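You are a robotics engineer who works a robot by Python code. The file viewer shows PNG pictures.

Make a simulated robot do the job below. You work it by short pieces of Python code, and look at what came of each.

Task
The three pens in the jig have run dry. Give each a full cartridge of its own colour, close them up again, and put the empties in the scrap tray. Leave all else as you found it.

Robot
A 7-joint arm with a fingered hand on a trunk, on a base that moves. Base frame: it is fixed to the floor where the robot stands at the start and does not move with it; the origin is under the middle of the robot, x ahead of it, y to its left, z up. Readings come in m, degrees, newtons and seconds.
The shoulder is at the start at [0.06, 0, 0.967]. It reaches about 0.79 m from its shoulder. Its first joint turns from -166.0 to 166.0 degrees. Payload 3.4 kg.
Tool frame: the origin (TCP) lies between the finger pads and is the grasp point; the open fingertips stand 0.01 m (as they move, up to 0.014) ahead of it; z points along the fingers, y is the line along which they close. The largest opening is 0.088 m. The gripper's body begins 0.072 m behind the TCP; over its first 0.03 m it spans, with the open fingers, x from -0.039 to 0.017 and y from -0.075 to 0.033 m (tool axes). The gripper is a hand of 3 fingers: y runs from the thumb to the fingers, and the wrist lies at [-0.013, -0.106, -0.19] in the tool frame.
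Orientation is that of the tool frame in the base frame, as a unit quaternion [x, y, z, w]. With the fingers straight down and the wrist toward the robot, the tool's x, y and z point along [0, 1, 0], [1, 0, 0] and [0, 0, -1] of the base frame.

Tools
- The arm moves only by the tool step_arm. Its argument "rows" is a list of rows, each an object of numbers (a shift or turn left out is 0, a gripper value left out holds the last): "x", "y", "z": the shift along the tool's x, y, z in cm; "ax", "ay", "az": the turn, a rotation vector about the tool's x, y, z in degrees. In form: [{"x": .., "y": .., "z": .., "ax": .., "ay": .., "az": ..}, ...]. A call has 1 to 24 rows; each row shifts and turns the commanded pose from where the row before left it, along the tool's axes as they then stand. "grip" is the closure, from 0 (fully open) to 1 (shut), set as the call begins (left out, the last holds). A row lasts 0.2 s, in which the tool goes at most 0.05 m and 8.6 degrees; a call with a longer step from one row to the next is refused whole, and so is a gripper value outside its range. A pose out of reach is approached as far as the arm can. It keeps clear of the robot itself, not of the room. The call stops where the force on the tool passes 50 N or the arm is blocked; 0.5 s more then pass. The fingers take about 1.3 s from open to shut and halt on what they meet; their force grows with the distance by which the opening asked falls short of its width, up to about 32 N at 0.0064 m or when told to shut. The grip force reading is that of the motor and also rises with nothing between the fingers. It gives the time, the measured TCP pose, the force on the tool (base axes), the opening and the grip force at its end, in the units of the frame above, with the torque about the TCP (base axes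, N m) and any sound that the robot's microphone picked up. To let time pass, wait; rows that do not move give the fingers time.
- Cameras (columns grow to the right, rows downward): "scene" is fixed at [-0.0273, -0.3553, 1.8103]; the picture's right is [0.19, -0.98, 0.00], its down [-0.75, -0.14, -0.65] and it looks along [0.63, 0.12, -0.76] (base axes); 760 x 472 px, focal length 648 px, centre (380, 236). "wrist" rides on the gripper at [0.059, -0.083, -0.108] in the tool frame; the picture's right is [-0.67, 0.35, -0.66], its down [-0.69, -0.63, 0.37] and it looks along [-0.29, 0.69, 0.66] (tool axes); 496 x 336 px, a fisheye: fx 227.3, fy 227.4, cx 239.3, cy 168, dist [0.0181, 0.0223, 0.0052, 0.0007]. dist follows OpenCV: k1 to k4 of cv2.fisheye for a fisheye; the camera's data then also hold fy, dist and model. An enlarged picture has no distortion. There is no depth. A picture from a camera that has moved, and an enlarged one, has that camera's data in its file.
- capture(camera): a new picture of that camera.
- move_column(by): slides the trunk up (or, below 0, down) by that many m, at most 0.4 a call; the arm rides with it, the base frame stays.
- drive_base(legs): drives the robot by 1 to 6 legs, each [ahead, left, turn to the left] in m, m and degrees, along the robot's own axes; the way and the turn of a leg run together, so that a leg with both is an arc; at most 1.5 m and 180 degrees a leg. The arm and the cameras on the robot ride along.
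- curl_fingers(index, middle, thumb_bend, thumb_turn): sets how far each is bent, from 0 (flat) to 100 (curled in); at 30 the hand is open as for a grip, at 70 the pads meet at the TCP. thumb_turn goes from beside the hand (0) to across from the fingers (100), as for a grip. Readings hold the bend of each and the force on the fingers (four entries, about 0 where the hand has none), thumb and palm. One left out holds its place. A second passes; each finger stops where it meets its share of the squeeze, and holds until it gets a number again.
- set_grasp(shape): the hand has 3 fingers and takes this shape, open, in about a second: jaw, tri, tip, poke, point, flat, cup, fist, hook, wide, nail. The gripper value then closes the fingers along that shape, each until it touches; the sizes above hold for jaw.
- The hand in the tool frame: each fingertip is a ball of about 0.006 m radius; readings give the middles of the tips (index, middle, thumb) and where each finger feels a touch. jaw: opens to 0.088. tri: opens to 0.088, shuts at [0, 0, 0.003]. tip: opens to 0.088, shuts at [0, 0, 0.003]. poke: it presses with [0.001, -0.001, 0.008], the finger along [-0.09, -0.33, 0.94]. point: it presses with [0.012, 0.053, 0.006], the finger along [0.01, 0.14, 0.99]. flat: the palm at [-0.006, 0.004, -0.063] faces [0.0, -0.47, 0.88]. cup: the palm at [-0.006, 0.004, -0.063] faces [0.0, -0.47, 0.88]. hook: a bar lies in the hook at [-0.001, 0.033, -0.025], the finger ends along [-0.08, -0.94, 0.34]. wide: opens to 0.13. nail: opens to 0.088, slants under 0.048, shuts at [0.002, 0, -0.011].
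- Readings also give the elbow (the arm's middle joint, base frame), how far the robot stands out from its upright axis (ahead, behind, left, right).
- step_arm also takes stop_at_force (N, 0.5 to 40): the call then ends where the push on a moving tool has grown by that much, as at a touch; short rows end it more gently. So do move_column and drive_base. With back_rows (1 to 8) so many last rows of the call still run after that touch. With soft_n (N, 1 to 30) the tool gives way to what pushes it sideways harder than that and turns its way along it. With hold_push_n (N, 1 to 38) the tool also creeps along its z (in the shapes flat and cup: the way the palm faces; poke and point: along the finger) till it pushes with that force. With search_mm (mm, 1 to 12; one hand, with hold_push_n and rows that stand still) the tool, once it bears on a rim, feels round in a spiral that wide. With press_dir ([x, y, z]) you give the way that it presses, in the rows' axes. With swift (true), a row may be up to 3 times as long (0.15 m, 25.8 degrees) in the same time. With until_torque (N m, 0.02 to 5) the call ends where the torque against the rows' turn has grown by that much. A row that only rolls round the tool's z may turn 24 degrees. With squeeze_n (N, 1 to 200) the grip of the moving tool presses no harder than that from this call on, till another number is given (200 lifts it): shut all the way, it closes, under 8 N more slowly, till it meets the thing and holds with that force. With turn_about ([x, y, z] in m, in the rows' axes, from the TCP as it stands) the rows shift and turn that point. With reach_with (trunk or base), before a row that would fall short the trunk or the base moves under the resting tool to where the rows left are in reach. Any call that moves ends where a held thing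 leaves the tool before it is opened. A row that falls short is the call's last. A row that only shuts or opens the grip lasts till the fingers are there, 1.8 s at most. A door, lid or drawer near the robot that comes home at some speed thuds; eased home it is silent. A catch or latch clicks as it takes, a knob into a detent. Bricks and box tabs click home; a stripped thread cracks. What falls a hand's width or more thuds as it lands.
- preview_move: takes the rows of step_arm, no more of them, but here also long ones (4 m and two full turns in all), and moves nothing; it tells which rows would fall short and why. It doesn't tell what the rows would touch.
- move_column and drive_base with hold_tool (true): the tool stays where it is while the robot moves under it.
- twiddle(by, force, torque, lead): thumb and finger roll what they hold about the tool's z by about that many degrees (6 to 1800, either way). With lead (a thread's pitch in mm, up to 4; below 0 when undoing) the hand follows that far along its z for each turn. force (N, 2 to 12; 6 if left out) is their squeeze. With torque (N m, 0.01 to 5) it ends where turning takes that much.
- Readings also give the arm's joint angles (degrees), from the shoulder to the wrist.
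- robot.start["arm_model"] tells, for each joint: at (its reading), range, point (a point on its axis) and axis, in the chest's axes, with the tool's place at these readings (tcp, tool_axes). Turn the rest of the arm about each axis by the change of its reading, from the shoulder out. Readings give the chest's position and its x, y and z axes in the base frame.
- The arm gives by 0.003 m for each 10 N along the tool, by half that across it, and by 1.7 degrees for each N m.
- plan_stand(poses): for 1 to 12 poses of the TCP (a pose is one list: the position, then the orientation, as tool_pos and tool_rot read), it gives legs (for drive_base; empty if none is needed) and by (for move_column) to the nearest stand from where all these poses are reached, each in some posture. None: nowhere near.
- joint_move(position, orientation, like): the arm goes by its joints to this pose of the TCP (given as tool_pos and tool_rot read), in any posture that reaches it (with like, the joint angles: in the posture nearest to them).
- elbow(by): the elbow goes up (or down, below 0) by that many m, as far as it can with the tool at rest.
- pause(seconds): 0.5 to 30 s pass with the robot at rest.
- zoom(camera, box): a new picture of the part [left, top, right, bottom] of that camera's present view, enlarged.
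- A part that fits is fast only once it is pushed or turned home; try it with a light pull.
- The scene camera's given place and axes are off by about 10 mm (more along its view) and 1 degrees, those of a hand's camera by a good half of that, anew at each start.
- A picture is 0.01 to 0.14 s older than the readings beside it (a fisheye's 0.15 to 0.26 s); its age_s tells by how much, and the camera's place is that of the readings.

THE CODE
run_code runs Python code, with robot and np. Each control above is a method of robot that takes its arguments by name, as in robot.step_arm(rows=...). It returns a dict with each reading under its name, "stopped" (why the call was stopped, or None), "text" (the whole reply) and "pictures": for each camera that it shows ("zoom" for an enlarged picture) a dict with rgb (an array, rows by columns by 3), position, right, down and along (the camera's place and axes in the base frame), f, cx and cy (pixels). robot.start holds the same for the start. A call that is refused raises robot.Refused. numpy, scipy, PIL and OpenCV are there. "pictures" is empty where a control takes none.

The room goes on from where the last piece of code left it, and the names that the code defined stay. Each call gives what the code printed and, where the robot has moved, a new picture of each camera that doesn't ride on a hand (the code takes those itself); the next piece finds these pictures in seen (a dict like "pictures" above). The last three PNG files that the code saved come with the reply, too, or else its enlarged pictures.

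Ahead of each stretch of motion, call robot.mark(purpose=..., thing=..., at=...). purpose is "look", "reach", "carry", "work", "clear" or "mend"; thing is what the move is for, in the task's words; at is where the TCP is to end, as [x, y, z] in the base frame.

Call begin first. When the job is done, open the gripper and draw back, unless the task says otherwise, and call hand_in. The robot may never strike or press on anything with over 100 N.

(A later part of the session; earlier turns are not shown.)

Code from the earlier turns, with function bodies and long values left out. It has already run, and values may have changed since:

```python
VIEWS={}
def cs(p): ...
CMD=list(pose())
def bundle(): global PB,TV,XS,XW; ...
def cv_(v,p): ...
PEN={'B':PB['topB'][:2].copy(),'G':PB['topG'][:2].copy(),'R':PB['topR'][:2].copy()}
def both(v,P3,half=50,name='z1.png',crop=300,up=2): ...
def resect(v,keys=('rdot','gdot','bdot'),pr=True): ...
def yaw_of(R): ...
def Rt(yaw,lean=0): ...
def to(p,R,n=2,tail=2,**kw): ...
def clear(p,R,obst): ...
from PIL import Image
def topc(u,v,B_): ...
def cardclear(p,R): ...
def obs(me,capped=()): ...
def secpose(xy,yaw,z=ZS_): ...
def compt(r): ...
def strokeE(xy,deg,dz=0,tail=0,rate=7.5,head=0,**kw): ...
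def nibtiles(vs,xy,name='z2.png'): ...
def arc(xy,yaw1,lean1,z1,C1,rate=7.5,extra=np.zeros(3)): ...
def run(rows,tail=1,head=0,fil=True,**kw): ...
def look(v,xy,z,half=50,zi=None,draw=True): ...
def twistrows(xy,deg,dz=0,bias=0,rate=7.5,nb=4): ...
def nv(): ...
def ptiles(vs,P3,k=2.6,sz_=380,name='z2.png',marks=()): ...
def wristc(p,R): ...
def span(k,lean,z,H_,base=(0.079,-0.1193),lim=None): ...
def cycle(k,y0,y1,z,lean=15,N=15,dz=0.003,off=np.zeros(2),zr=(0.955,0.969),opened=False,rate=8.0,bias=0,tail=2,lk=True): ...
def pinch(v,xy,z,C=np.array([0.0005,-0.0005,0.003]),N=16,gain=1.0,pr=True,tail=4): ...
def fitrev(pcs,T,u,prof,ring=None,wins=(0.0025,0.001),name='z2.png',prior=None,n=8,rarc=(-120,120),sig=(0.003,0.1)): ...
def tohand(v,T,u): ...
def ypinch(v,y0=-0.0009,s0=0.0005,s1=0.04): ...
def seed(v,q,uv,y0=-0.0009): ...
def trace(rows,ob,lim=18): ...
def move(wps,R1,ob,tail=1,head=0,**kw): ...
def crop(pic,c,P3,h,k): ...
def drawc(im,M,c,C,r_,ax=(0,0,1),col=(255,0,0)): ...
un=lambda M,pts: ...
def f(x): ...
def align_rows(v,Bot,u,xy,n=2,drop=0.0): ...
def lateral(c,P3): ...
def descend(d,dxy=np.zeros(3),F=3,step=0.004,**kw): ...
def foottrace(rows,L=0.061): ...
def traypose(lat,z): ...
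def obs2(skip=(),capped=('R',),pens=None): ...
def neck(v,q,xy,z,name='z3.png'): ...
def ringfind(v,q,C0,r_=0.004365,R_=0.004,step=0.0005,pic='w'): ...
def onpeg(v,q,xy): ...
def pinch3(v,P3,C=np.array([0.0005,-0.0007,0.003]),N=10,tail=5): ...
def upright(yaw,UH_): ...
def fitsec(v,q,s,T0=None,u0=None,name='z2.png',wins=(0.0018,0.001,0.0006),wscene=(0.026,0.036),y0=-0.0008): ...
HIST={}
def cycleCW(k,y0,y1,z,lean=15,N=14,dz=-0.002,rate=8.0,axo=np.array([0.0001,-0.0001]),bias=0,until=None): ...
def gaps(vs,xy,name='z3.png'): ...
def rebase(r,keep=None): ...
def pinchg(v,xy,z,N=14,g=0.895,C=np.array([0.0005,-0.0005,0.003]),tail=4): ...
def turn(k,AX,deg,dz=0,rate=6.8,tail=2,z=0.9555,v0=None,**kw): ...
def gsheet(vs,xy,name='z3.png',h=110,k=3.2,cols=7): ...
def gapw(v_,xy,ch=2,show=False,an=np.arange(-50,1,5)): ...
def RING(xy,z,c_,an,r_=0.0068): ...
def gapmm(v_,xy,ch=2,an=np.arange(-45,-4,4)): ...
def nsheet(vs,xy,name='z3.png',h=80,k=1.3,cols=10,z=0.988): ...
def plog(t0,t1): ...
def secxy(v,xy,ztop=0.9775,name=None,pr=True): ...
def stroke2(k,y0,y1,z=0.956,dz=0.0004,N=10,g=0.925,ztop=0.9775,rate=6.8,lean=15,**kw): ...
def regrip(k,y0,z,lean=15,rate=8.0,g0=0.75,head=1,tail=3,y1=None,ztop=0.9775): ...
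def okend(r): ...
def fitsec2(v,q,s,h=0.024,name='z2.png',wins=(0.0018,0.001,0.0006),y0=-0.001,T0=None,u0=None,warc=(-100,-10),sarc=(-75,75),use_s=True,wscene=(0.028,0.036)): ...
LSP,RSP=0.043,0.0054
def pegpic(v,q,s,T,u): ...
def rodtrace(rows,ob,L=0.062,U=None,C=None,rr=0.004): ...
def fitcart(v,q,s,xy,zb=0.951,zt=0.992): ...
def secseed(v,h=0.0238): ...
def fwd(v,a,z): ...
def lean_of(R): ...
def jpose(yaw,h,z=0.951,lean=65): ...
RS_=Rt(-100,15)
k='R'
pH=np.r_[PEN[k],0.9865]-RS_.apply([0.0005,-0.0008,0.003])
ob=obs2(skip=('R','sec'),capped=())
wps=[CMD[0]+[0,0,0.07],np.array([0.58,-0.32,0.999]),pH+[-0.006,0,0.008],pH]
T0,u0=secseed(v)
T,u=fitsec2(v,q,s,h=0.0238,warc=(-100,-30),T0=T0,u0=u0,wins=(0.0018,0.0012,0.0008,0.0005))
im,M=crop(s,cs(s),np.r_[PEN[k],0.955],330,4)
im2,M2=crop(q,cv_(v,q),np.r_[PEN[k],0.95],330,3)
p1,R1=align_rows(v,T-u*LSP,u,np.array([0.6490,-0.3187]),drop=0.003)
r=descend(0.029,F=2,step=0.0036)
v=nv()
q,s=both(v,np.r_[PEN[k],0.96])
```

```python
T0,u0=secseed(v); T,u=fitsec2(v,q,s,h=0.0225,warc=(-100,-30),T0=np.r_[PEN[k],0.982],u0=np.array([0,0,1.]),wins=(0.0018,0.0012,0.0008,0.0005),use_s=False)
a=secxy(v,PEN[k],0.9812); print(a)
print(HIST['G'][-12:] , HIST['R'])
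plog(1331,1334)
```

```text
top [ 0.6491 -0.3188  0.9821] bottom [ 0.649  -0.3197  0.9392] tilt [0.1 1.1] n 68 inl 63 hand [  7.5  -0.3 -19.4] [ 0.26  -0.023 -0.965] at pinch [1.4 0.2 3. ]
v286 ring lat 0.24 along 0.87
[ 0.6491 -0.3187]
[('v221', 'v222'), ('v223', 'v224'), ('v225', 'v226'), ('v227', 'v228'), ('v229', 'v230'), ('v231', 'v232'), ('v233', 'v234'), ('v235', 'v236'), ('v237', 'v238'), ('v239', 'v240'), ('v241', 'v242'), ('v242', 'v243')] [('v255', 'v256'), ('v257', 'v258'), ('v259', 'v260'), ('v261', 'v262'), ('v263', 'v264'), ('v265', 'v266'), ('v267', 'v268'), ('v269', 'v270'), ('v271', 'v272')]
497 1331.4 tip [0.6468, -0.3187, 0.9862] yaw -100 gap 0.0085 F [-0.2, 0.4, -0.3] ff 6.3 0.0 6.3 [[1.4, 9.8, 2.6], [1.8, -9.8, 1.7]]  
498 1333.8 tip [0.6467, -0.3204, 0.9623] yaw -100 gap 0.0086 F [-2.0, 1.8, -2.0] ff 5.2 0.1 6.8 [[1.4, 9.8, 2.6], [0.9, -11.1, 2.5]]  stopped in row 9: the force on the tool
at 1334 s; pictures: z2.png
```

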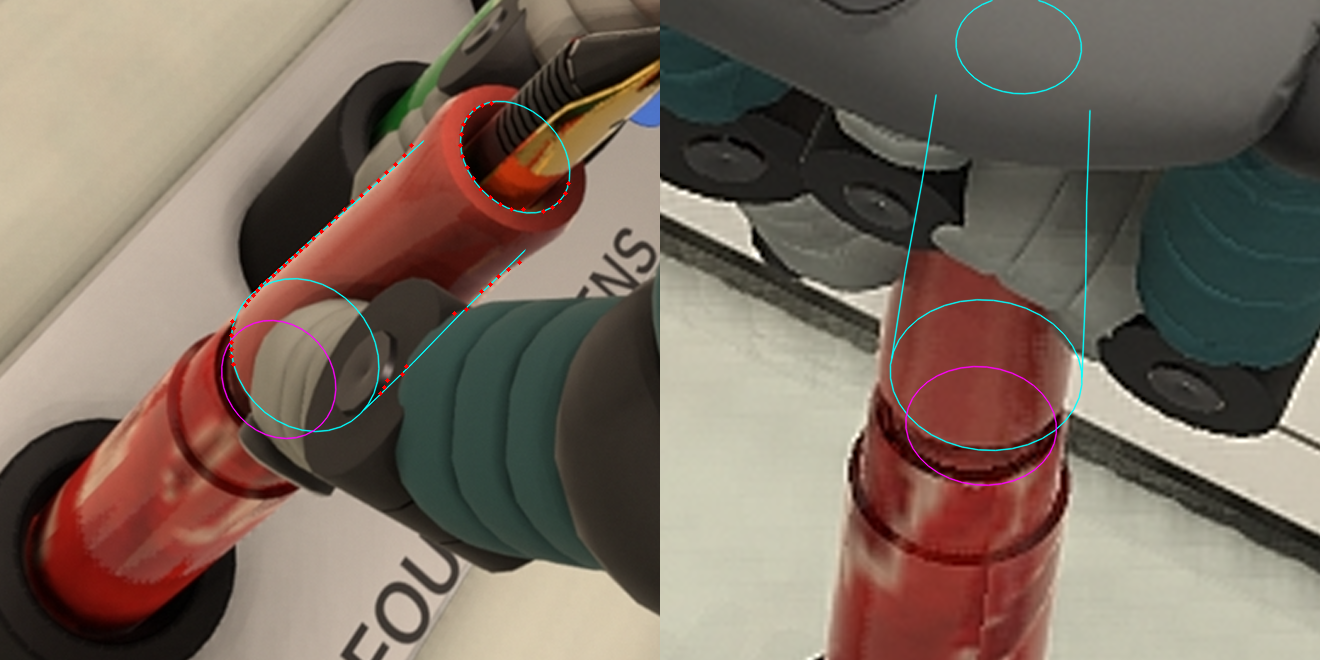

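```python
CMD[0]=np.array([0.6467,-0.3190,0.9618])
r,v2=stroke2(k,26,-136,z=0.9575,dz=-0.003,N=10,g=0.945,ztop=0.9812,rate=7.4)
print(okend(r) if r else None)
gaps(['v272','v286',v2],PEN[k]) if 'scene' in VIEWS['v272'] else gaps(['v286',v2],PEN[k])
```

```text
t 1339.2 yaw 26 Fh -0.1 Fy -0.3 Fz 0.5 p [0.6505, -0.3214, 0.961] ff [0.0, 0.0, 0.0] Mz 0.01 tips [[0.7, 17.3, 4.4], [-0.5, -17.3, 3.1]]  
   reading-cmd [ 0.5 -2.2  0.7] [ 0.29 -0.15  0.02]
resect ['rdot', 'gdot'] [1.34, 1.34] [ 0.6512 -0.3189  0.9614] [1.  1.3 0.2] [ 0.03 -0.02 -0.01] res [-0.  -0.6 -0.  -0.3]
v287 TV-CMD [1.1 0.7 0.9] inhand [ 0.22 -1.91  4.05]
v287 ring lat -0.08 along 0.36
shift [-1.3 -0.7  0. ] t 1340.5 yaw 26 Fh 0.2 Fy -0.3 Fz -0.0 p [0.6496, -0.3204, 0.9625] ff [8.4, 0.1, 8.6] Mz 0.01 tips [[0.6, 8.5, 2.7], [0.0, -10.6, 1.5]]   gap 0.01 gf 10.2
t 1345.6 yaw -136 Fh 1.0 Fy -1.3 Fz 4.3 p [0.6452, -0.3182, 0.9585] ff [9.2, 0.0, 9.6] Mz -0.01 tips [[0.6, 8.5, 2.7], [-0.1, -10.1, 2.0]]  
resect ['gdot'] [1.35] [ 0.6467 -0.3186  0.959 ] [ 0.  -0.4  0.1] [-0.01  0.    0.  ] res [-0.1 -0.3]
v288 TV-CMD [-0.6 -0.3  1.3] inhand [ 1.07 -1.56  1.89]
True
at 1346 s; pictures: scene, z1.png, z2.png, z3.png
```

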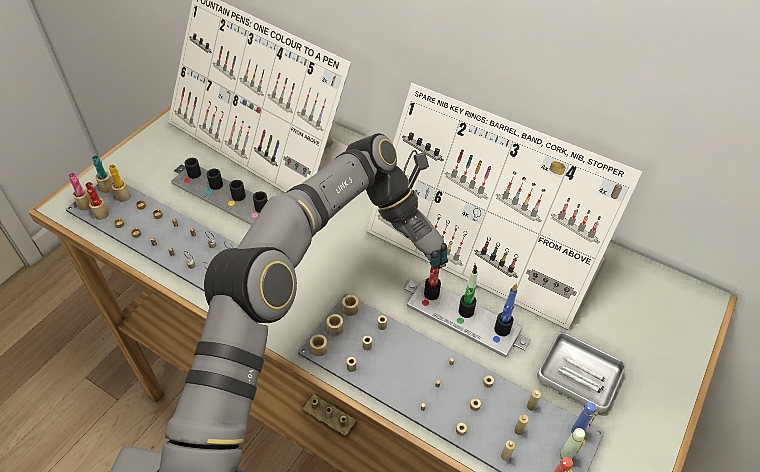

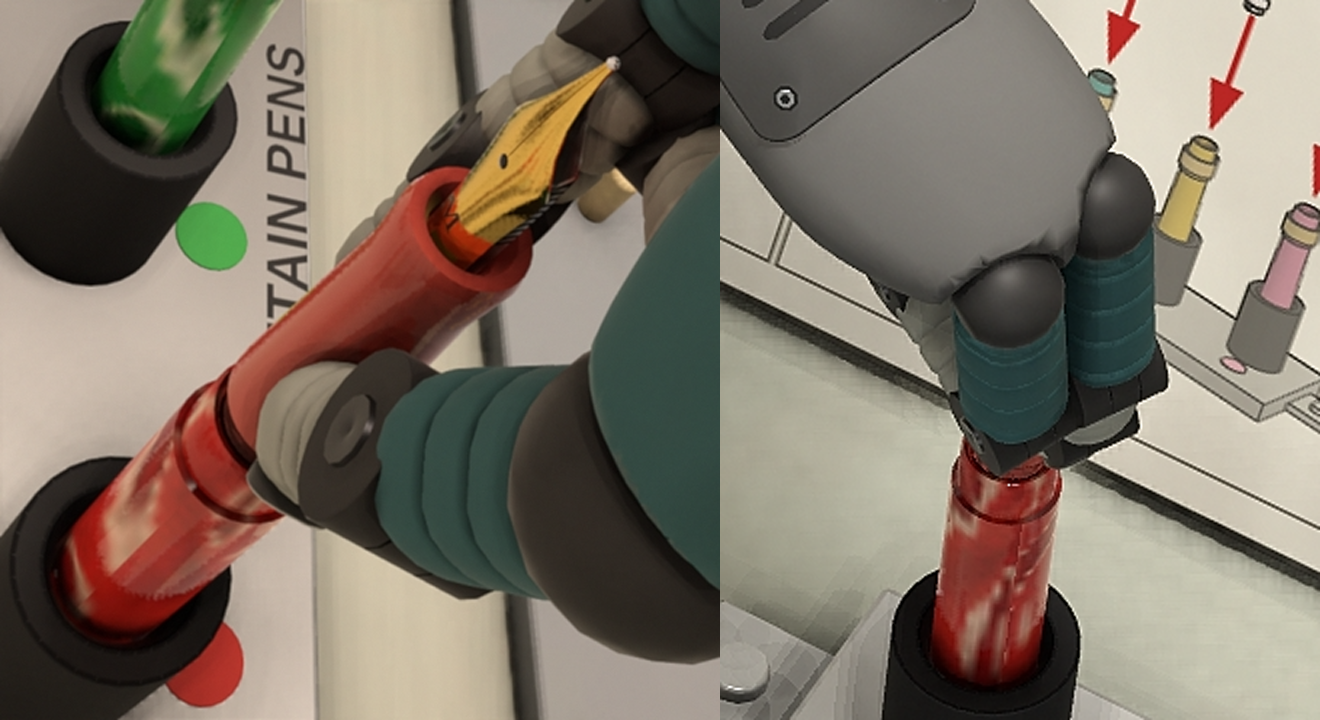

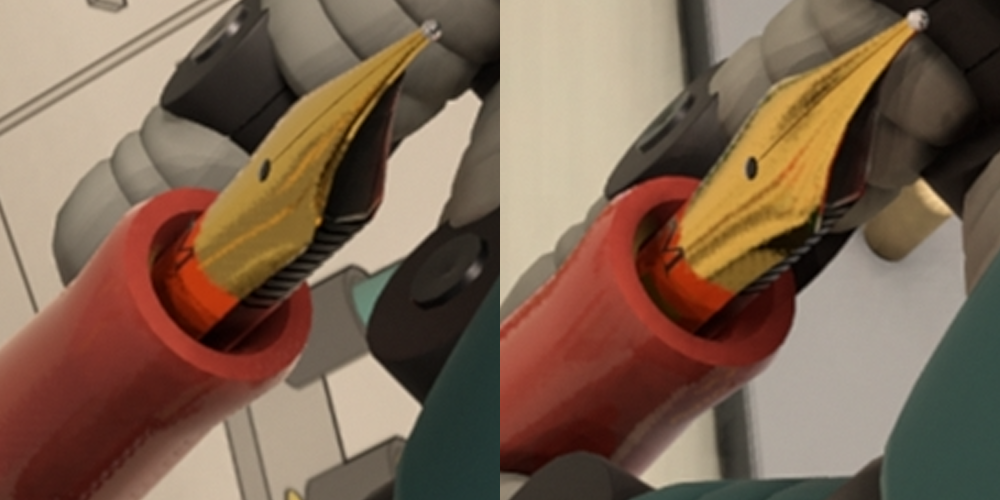

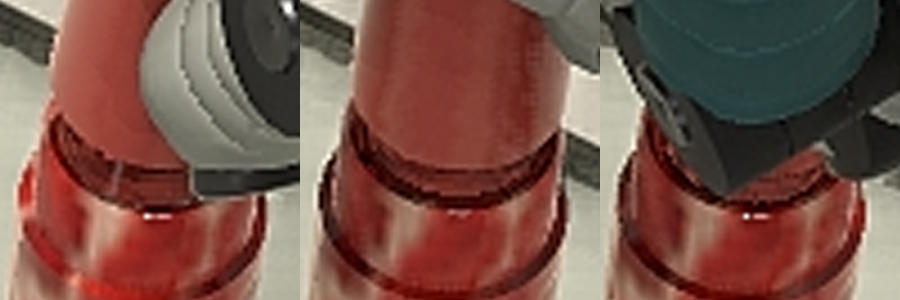

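```python
vs=[]
for i in range(3):
    r,v2=stroke2(k,26,-136,z=0.9565,dz=-0.0004 if i else -0.001,N=10,g=0.945,ztop=0.9809-0.0003*i,rate=7.4)
    if r is None or not okend(r): print('STOP'); break
    vs.append(HIST[k][-1][0])
gaps(['v286']+vs,PEN[k])
```

```text
t 1352.6 yaw 26 Fh -0.5 Fy -1.2 Fz -0.3 p [0.6472, -0.3206, 0.9586] ff [0.1, 0.0, 0.0] Mz -0.01 tips [[1.4, 16.5, 3.5], [0.3, -17.9, 1.3]]  
   reading-cmd [-2.8 -1.4 -0.7] [-0.09  0.09  0.07]
resect ['rdot', 'gdot'] [1.34, 1.34] [ 0.6491 -0.3189  0.9595] [0.4 1.1 0.1] [ 0.03 -0.01 -0.01] res [ 0.1 -0.4 -0.2 -0.2]
v289 TV-CMD [-0.3  0.5  0.3] inhand [-0.43 -0.01  2.95]
v289 ring lat -0.05 along 0.37
shift [ 0.8 -0.6  0. ] t 1354.2 yaw 26 Fh 0.5 Fy 0.3 Fz 0.2 p [0.6493, -0.3186, 0.9599] ff [8.5, 0.1, 7.7] Mz 0.0 tips [[1.1, 9.0, 2.7], [0.1, -10.8, 2.6]]   gap 0.01 gf 10.4
t 1359.3 yaw -136 Fh 3.9 Fy 0.6 Fz 1.1 p [0.6468, -0.319, 0.9585] ff [9.1, 0.1, 8.0] Mz 0.0 tips [[1.1, 9.0, 2.7], [0.1, -10.8, 2.6]]  
resect ['gdot'] [1.35] [ 0.6471 -0.3184  0.9585] [ 0.   0.3 -0.2] [ 0.01 -0.   -0.  ] res [-0.   0.2]
v290 TV-CMD [-0.7 -0.2  0.2] inhand [ 0.79 -1.19  2.3 ]
t 1365.9 yaw 26 Fh 0.2 Fy 0.5 Fz 0.9 p [0.6478, -0.3192, 0.9593] ff [0.0, 0.1, 0.1] Mz -0.02 tips [[1.6, 16.4, 3.7], [-0.4, -17.2, 2.2]]  
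   reading-cmd [-2.2 -0.  -0. ] [-0.13 -0.13 -0.21]
resect ['rdot', 'gdot'] [1.34, 1.35] [ 0.6489 -0.3186  0.9593] [ 0.2  0.5 -0.2] [ 0.01 -0.01  0.  ] res [-0.2  0.3 -0.  -0.5]
v291 TV-CMD [-0.7  0.6  0. ] inhand [-0.74  0.03  2.75]
v291 ring lat 0.06 along 0.42
shift [ 1.  -0.8  0. ] t 1367.4 yaw 26 Fh 1.0 Fy 0.1 Fz 0.2 p [0.649, -0.3188, 0.9592] ff [4.5, 0.0, 4.0] Mz -0.02 tips [[1.6, 9.1, 3.6], [0.2, -12.1, 2.5]]   gap 0.0103 gf 4.5
t 1372.5 yaw -136 Fh 6.0 Fy 0.4 Fz 0.2 p [0.6465, -0.3192, 0.961] ff [9.6, 0.0, 9.4] Mz 0.03 tips [[1.6, 9.1, 3.6], [0.0, -11.5, 2.5]]  
resect ['gdot'] [1.35] [ 0.6483 -0.3196  0.9596] [ 1.  -0.8 -0.2] [-0.01 -0.03  0.02] res [-0.9 -0.3]
v292 TV-CMD [ 0.4 -1.4  0.7] inhand [-1.15 -1.16  2.94]
STOP
at 1373 s; pictures: scene, z1.png, z2.png, z3.png
```

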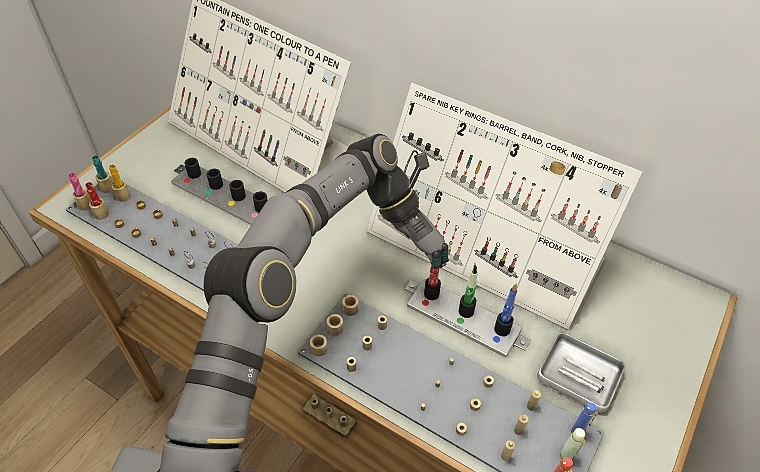

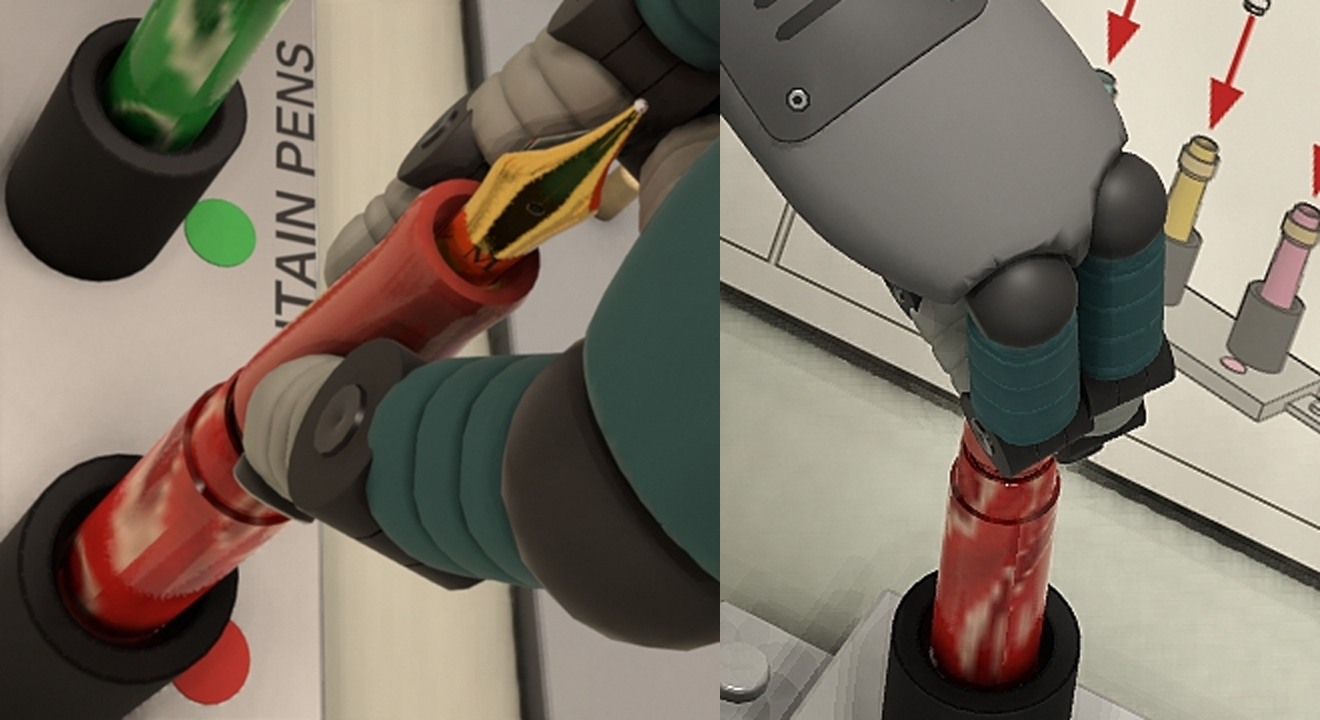

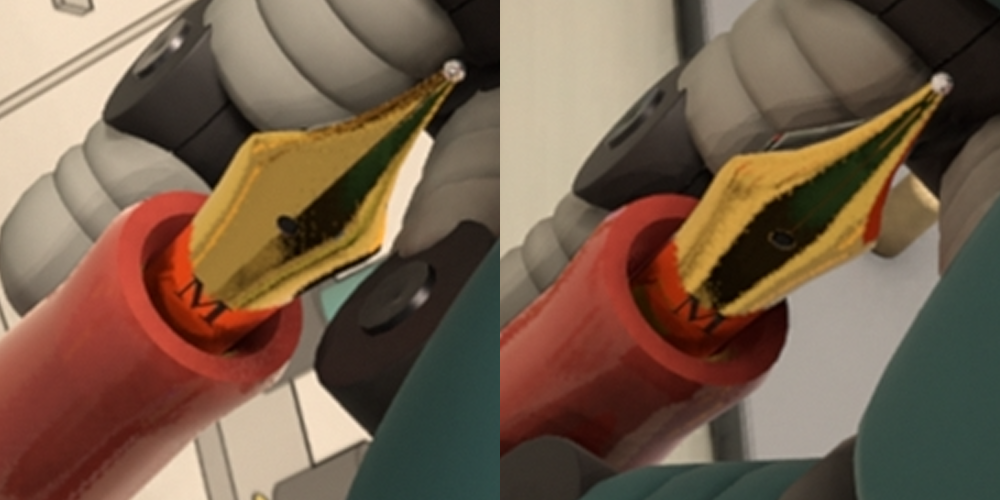

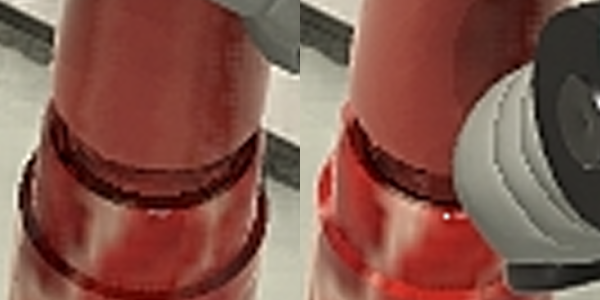

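```python
CMD[0]=CMD[0]+np.array([0.0002,-0.0002,0])
for i in range(2):
    r,v2=stroke2(k,26,-136,z=0.9562,dz=-0.0004,N=9.5,g=0.945,ztop=0.9802-0.0003*i,rate=7.4)
    if r is None or not okend(r): print('STOP'); break
vs=[h[0] for h in HIST[k][-5:]]
gaps(vs,PEN[k])
```

```text
t 1379.3 yaw 26 Fh 0.6 Fy -0.1 Fz -0.4 p [0.6496, -0.3185, 0.9584] ff [0.0, 0.0, 0.0] Mz 0.02 tips [[-0.3, 16.9, 2.9], [-0.1, -18.0, 2.3]]  
   reading-cmd [-0.4  0.7 -0.6] [-0.08  0.38 -0.16]
resect ['rdot', 'gdot'] [1.33, 1.3] [ 0.6485 -0.3172  0.9591] [-1.   1.4  0.1] [ 0.05  0.02 -0.1 ] res [ 2.2 -1.6 -3.1  1.1]
v293 TV-CMD [-1.4  1.8  0.1] inhand [-2.13 -0.21  2.39]
v293 ring lat 0.13 along -0.16
shift [ 1.4 -2.2  0. ] t 1380.9 yaw 26 Fh 0.1 Fy 0.8 Fz 0.3 p [0.6482, -0.3207, 0.9594] ff [9.1, 0.0, 7.4] Mz 0.01 tips [[0.7, 8.5, 3.2], [0.3, -11.9, 2.2]]   gap 0.0096 gf 9.4
t 1386.4 yaw -136 Fh 3.0 Fy 0.3 Fz -0.5 p [0.6459, -0.3187, 0.9584] ff [8.3, 0.0, 8.2] Mz -0.03 tips [[2.3, 8.7, 2.7], [0.4, -11.1, 2.4]]  
resect ['gdot'] [1.36] [ 0.6466 -0.3184  0.9587] [-0.5  0.6  0. ] [ 0.01  0.01 -0.01] res [0.5 0.3]
v294 TV-CMD [-1.5  0.1  0.2] inhand [ 1.03 -1.58  2.89]
t 1392.3 yaw 26 Fh 0.1 Fy -0.3 Fz -0.2 p [0.6476, -0.3195, 0.9588] ff [0.0, 0.1, 0.0] Mz 0.01 tips [[-0.2, 16.5, 5.0], [0.3, -16.6, 1.2]]  
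   reading-cmd [-2.4 -0.3 -0.2] [ 0.04 -0.1  -0.12]
resect ['rdot', 'gdot'] [1.34, 1.33] [ 0.6483 -0.3185  0.9593] [-0.3  1.1 -0. ] [ 0.03  0.   -0.04] res [ 0.8 -0.6 -1.3  0.2]
v295 TV-CMD [-1.2  0.7  0.3] inhand [-1.08  0.5   2.87]
v295 ring lat 0.07 along -0.13
shift [ 1.6 -0.9  0. ] t 1393.9 yaw 26 Fh -0.1 Fy 1.3 Fz 0.4 p [0.6499, -0.3207, 0.9606] ff [9.6, 0.0, 7.6] Mz -0.01 tips [[0.7, 9.7, 4.5], [0.6, -10.4, 2.1]]   gap 0.0077 gf 9.8
t 1399.1 yaw -136 Fh 0.7 Fy 0.1 Fz 1.4 p [0.6459, -0.3192, 0.9592] ff [9.5, 0.1, 8.9] Mz 0.04 tips [[0.7, 9.7, 4.5], [0.6, -10.4, 2.1]]  
resect ['gdot'] [1.36] [ 0.6466 -0.3183  0.959 ] [-0.4  0.4  0. ] [ 0.01  0.01 -0.01] res [0.4 0.2]
v296 TV-CMD [-1.4 -0.   0.4] inhand [ 1.05 -1.4   3.21]
at 1399 s; pictures: scene, z1.png, z2.png, z3.png
```

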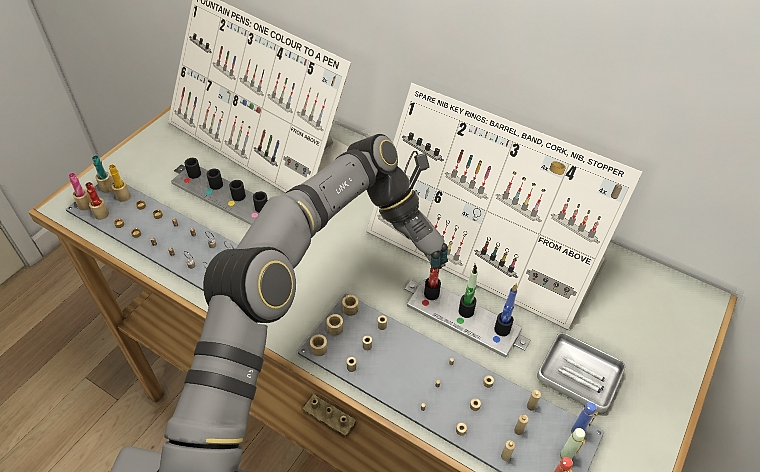

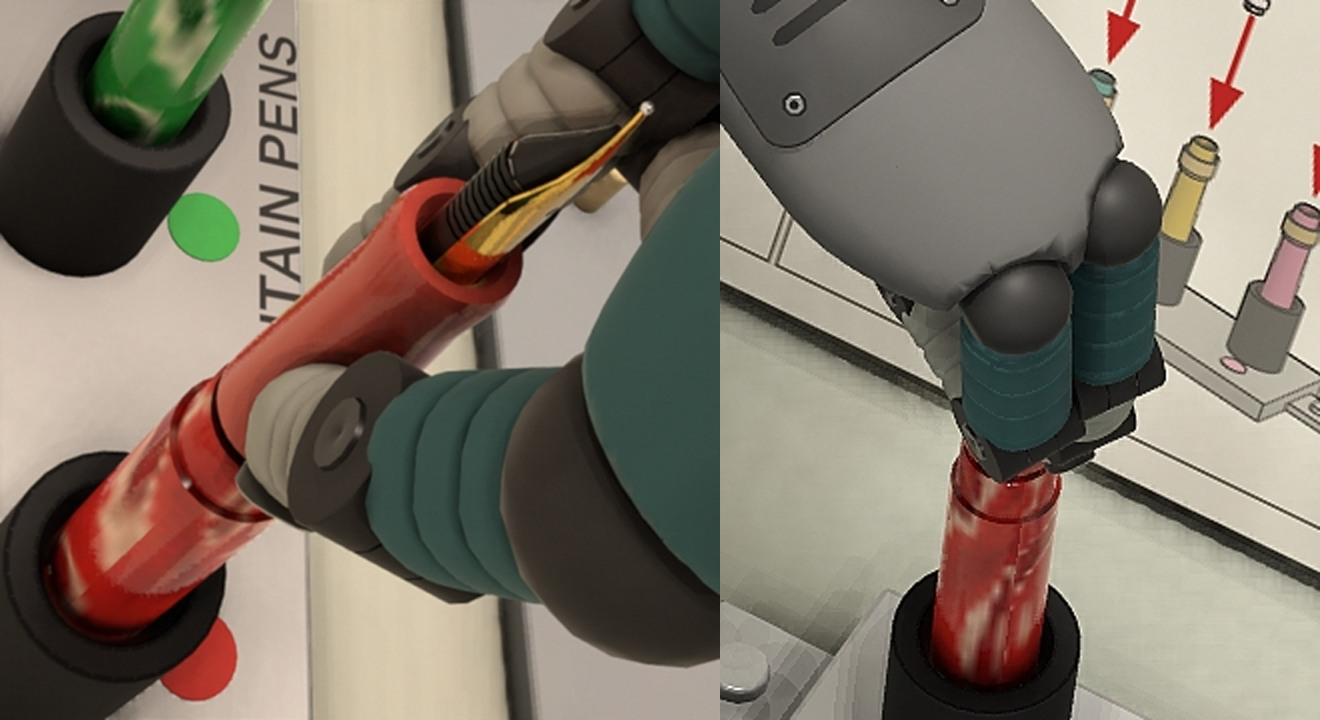

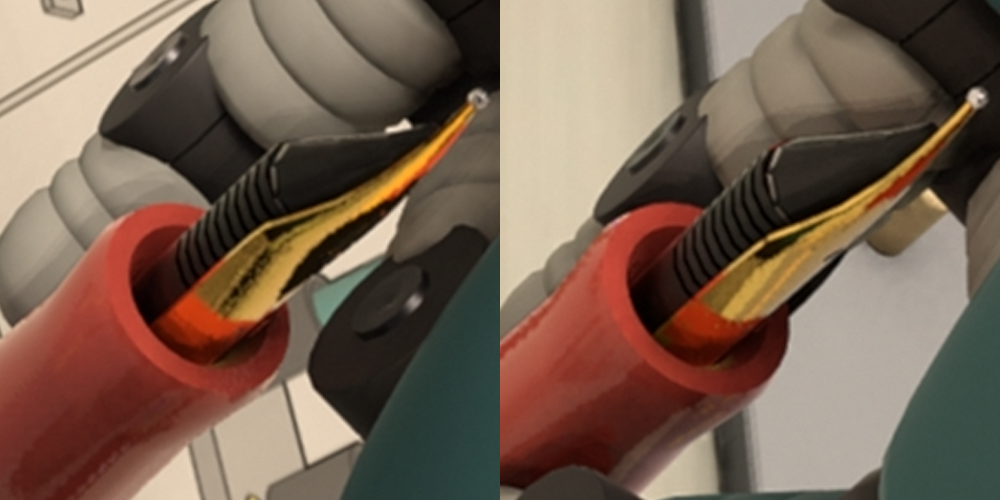

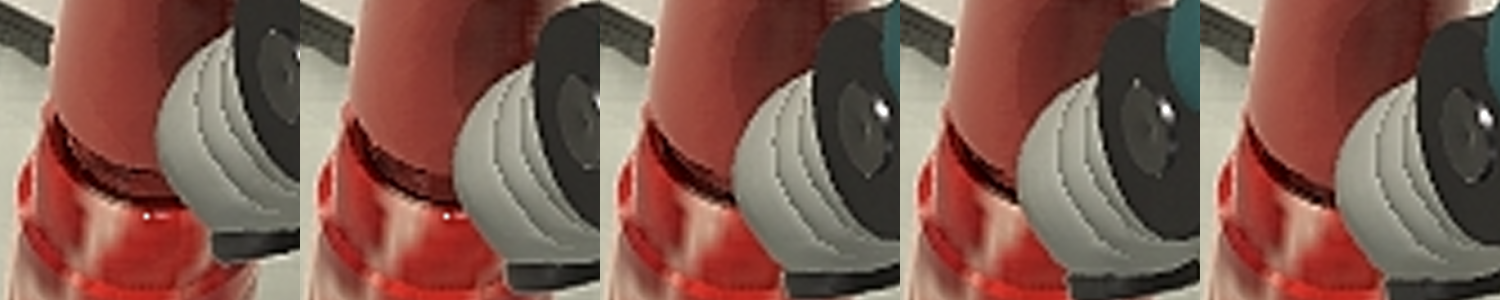

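```python
for i in range(2):
    r,v2=stroke2(k,26,-136,z=0.9560,dz=-0.0004,N=9.5,g=0.945,ztop=0.9792-0.0004*i,rate=7.4)
    if r is None or not okend(r): print('STOP'); break
vs=[h[0] for h in HIST[k][-4:]]
gaps(vs+['v256'],PEN[k])
```

```text
t 1405.0 yaw 26 Fh -0.6 Fy 0.1 Fz -0.2 p [0.6482, -0.3195, 0.9593] ff [0.1, 0.0, 0.0] Mz -0.03 tips [[-0.5, 16.8, 2.9], [-0.1, -17.9, 2.1]]  
   reading-cmd [-1.8 -0.3  0.5] [-0.11  0.12 -0.19]
resect ['rdot', 'gdot'] [1.35, 1.33] [ 0.6485 -0.3184  0.9593] [-0.2  0.9  0.1] [ 0.04  0.   -0.07] res [ 1.8 -0.9 -2.2  0.5]
v297 TV-CMD [-1.1  0.8  0.3] inhand [-1.17  0.27  3.08]
v297 ring lat 0.31 along 0.09
shift [ 1.3 -0.8  0. ] t 1406.6 yaw 26 Fh 0.1 Fy 0.3 Fz 0.1 p [0.6506, -0.3222, 0.9607] ff [7.8, 0.1, 7.8] Mz -0.04 tips [[1.1, 8.8, 2.9], [0.6, -10.5, 1.8]]   gap 0.0094 gf 9.7
t 1411.9 yaw -136 Fh 0.9 Fy 0.4 Fz 1.4 p [0.6478, -0.319, 0.9601] ff [8.8, 0.1, 8.0] Mz 0.03 tips [[1.1, 8.8, 2.9], [0.9, -11.2, 1.9]]  
resect ['gdot'] [1.36] [ 0.6475 -0.3177  0.959 ] [-0.3  0.8 -0.2] [ 0.02  0.   -0.01] res [0.3 0.6]
v298 TV-CMD [-0.5  0.5  0.3] inhand [ 0.77 -0.39  3.31]
t 1417.8 yaw 26 Fh -0.6 Fy 0.1 Fz -0.2 p [0.6505, -0.3199, 0.9615] ff [0.0, 0.0, 0.1] Mz 0.01 tips [[-0.6, 16.9, 2.7], [0.2, -16.1, 1.2]]  
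   reading-cmd [ 0.5 -0.7  2.7] [0.13 0.23 0.07]
resect ['rdot', 'gdot'] [1.34, 1.33] [ 0.6502 -0.3182  0.9604] [ 0.1  1.5 -0. ] [ 0.04 -0.   -0.04] res [ 0.9 -0.7 -1.4 -0. ]
v299 TV-CMD [0.1 1.1 1. ] inhand [-0.94 -1.34  4.32]
v299 ring lat -0.10 along 0.31
shift [-0.3 -1.4  0. ] t 1419.2 yaw 26 Fh 0.0 Fy 0.5 Fz -0.1 p [0.649, -0.3203, 0.96] ff [7.4, 0.0, 7.1] Mz 0.01 tips [[1.2, 10.5, 2.8], [-0.1, -9.4, 1.1]]   gap 0.0102 gf 9.3
t 1424.5 yaw -136 Fh -0.4 Fy -1.3 Fz 0.9 p [0.647, -0.3197, 0.9604] ff [2.3, 0.0, 3.9] Mz 0.0 tips [[1.2, 10.5, 2.8], [-0.2, -10.9, 1.4]]  
resect ['gdot'] [1.36] [ 0.6466 -0.3176  0.9595] [-0.7  1.1 -0.1] [ 0.03  0.01 -0.02] res [0.7 0.8]
v300 TV-CMD [-1.   0.8  0.2] inhand [ 1.34 -1.02  3.98]
STOP
at 1425 s; pictures: scene, z1.png, z2.png, z3.png
```

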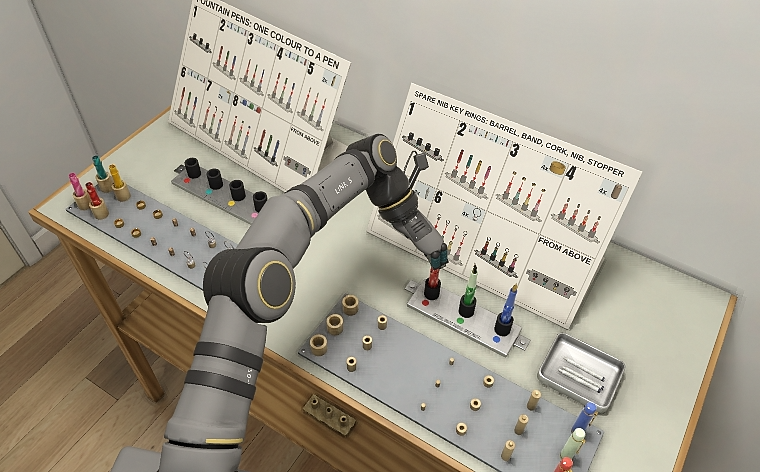

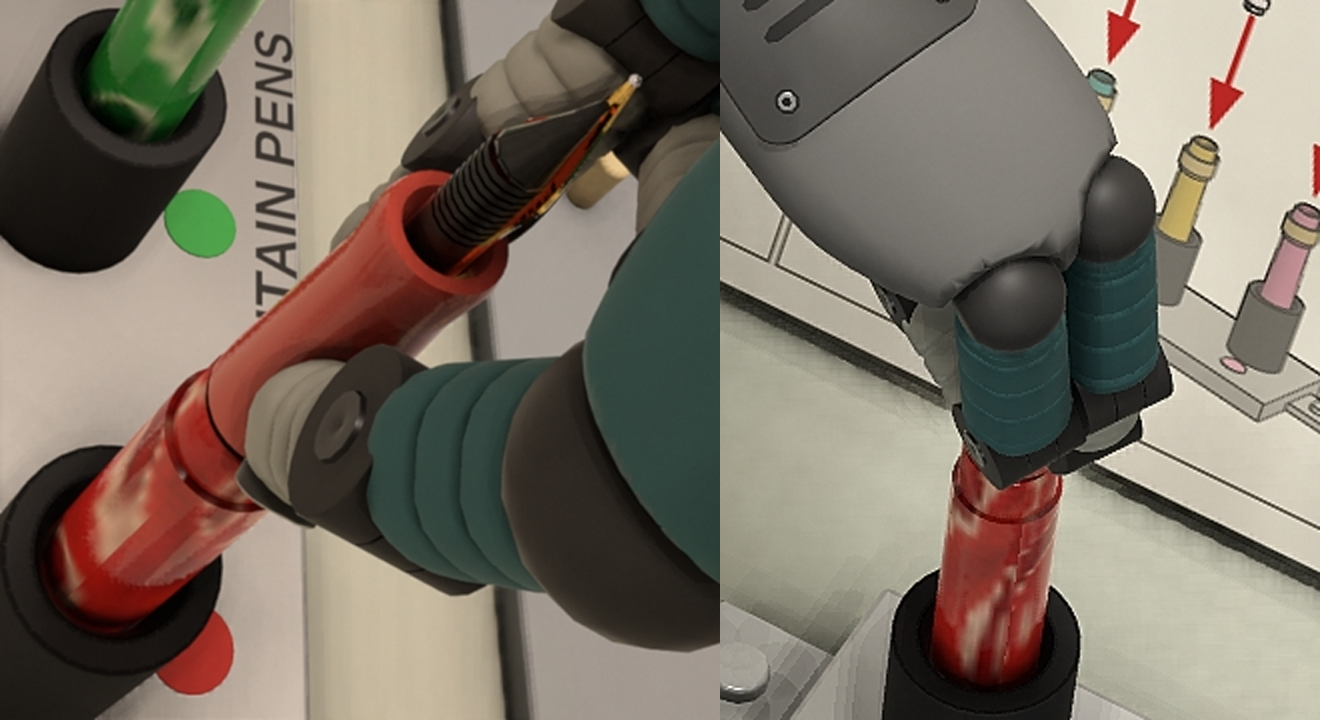

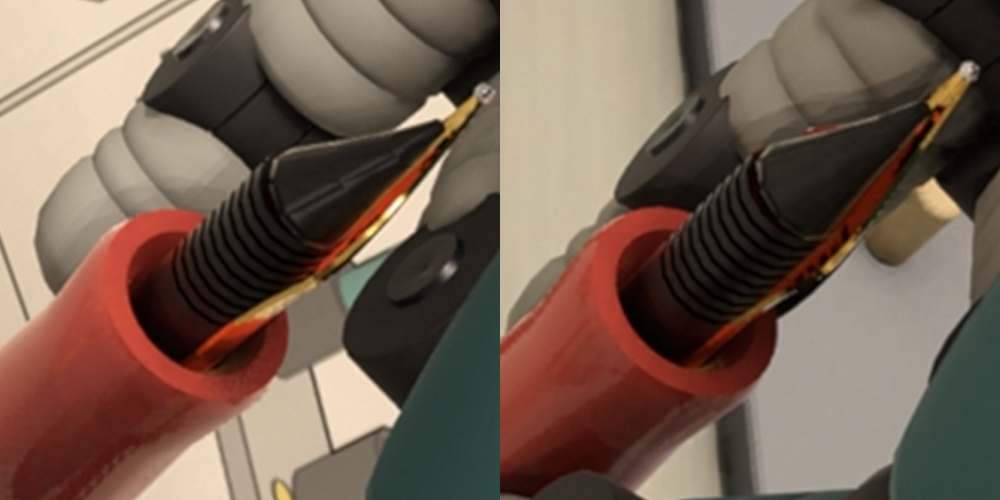

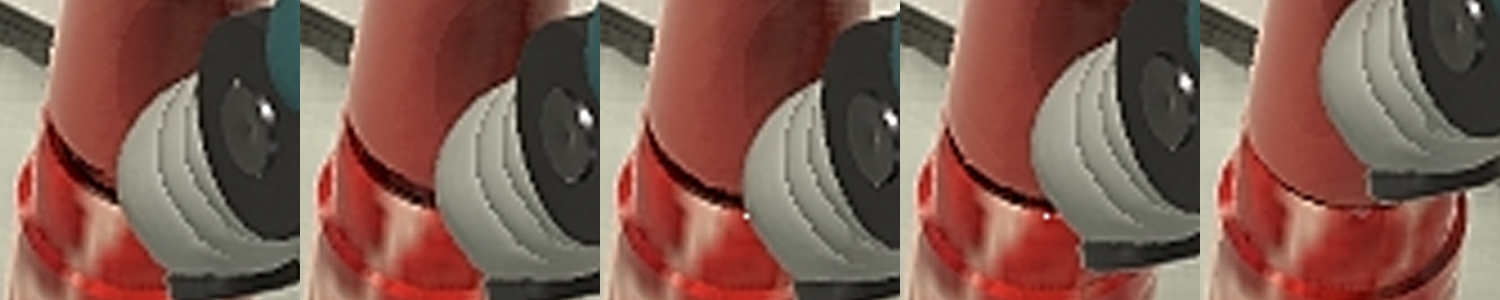

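```python
r,v2=stroke2(k,26,-136,z=0.9555,dz=-0.0004,N=9.5,g=0.955,ztop=0.9784,rate=7.4)
print(okend(r) if r else None)
gaps([HIST[k][-2][0],HIST[k][-1][0],'v258','v256'],PEN[k])
print([(n,round(yaw_of(TV[n][1]))) for n in ['v244','v249','v251','v252','v253','v254','v255','v256','v257','v258']])
```

```text
t 1430.4 yaw 26 Fh -0.7 Fy 0.1 Fz -1.0 p [0.648, -0.3205, 0.9575] ff [0.0, 0.0, 0.0] Mz 0.01 tips [[-0.6, 17.4, 3.5], [-0.5, -17.3, 2.4]]  
   reading-cmd [-2.  -1.3 -0.8] [-0.04  0.21 -0.08]
resect ['rdot', 'gdot'] [1.33, 1.32] [ 0.6478 -0.3188  0.9578] [-1.1  1.2 -0.3] [ 0.04  0.02 -0.08] res [ 1.7 -0.6 -2.7  0.4]
v301 TV-CMD [-1.8  0.6 -0.4] inhand [-0.89  1.11  2.09]
v301 ring lat 0.22 along 0.10
shift [ 2.1 -0.5  0. ] t 1432.0 yaw 26 Fh -0.2 Fy -1.0 Fz 0.3 p [0.6507, -0.3199, 0.9576] ff [6.7, 0.0, 8.5] Mz -0.01 tips [[1.1, 9.0, 3.3], [0.1, -10.6, 1.7]]   gap 0.0103 gf 9.2
t 1437.1 yaw -136 Fh -0.4 Fy -0.1 Fz 0.5 p [0.6461, -0.3189, 0.9568] ff [7.6, 0.0, 7.8] Mz -0.02 tips [[0.3, 10.5, 3.0], [0.5, -9.2, 3.1]]  
resect ['gdot'] [1.36] [ 0.6476 -0.3183  0.9572] [ 0.1  0.2 -0.2] [ 0.01 -0.   -0.  ] res [-0.1  0.2]
v302 TV-CMD [-0.5 -0.2 -0.4] inhand [ 0.58 -0.71  1.94]
True
[('v244', -112), ('v249', -122), ('v251', -122), ('v252', -92), ('v253', -75), ('v254', -136), ('v255', -136), ('v256', 26), ('v257', -136), ('v258', 26)]
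at 1437 s; pictures: scene, z1.png, z2.png, z3.png
```

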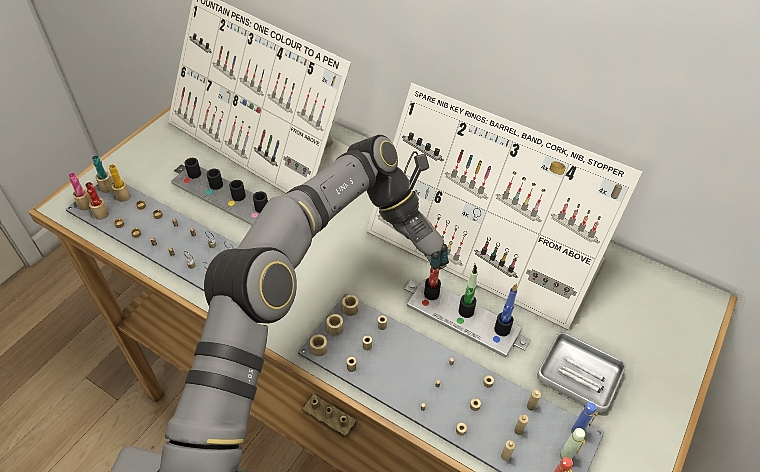

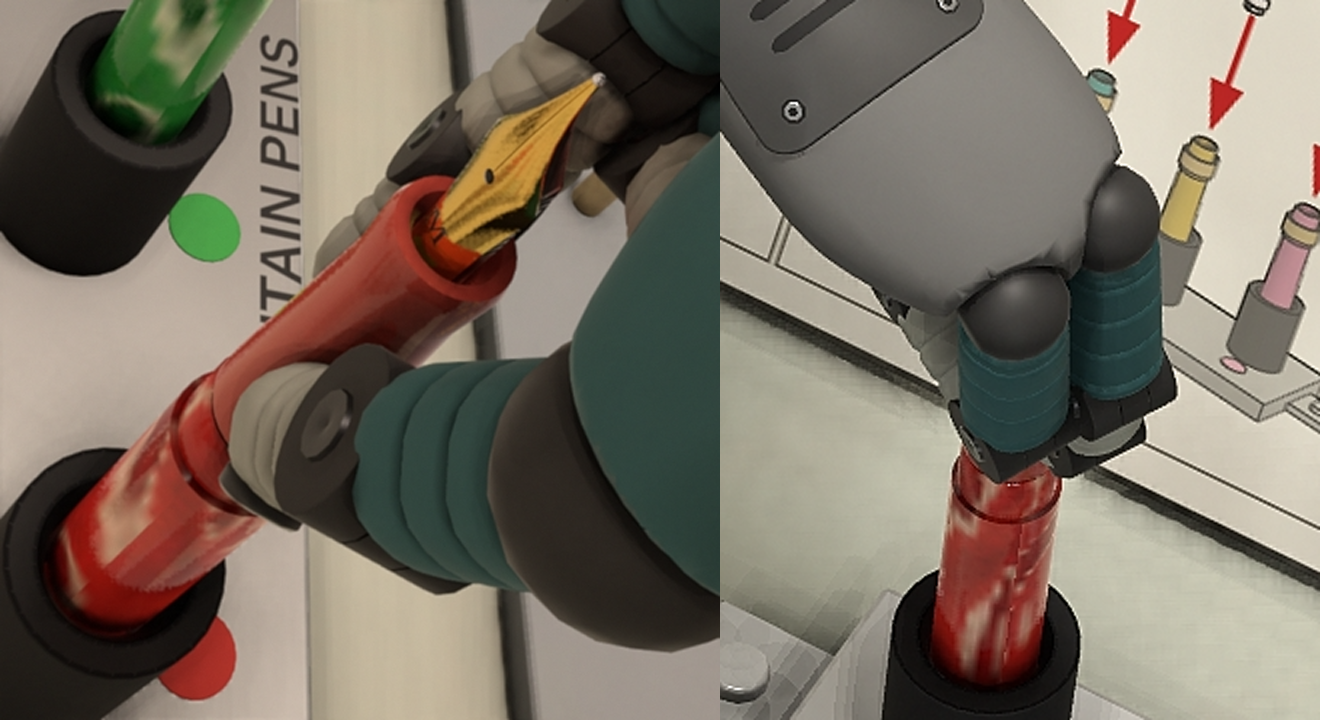

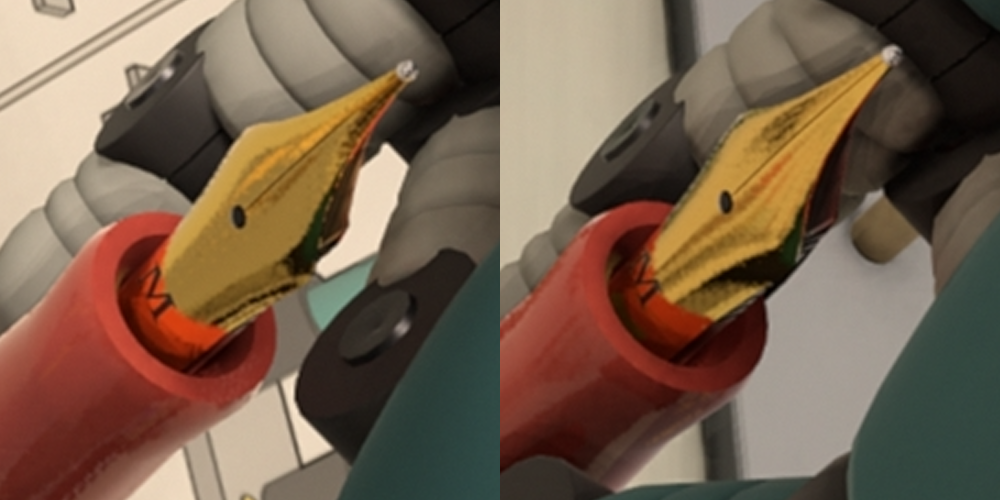

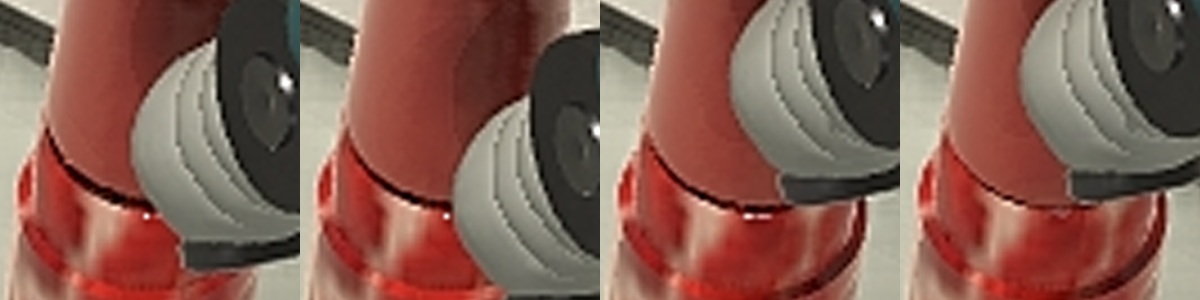

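```python
nibtiles(['v301','v258'],PEN[k],name='z1.png')
nibtiles(['v302','v257'],PEN[k],name='z2.png')
for n in ['v297','v299','v301','v256','v258','v260','v262','v264']:
    try: print(n,gapmm(n,PEN[k],ch=0))
    except Exception as e: print(n,e)
ob=obs2(skip=('R','sec'),capped=())
for y in (-5,-40,-63,-80,-100,-111,-120):
    R=Rt(y,17); p=np.r_[PEN[k],0.9505]-R.apply([0.0005,-0.0005,0.003]); print(y,{a:b for a,b in clear(p,R,ob).items() if b<40})
```

```text
v297 (1.026, 0.9419, 0.27)
v299 (0.875, 0.9416, 0.31)
v301 (0.59, 0.9414, 0.38)
v256 (0.203, 0.9412, 0.73)
v258 (0.476, 0.9412, 0.46)
v260 (0.846, 0.9418, 0.31)
v262 (0.98, 0.9419, 0.3)
v264 (1.22, 0.9419, 0.38)
-5 {'G': 9}
-40 {'G': 10}
-63 {'G': 13}
-80 {'G': 16}
-100 {'G': 18}
-111 {'G': 20}
-120 {'G': 24}
at 1437 s; pictures: z1.png, z2.png
```

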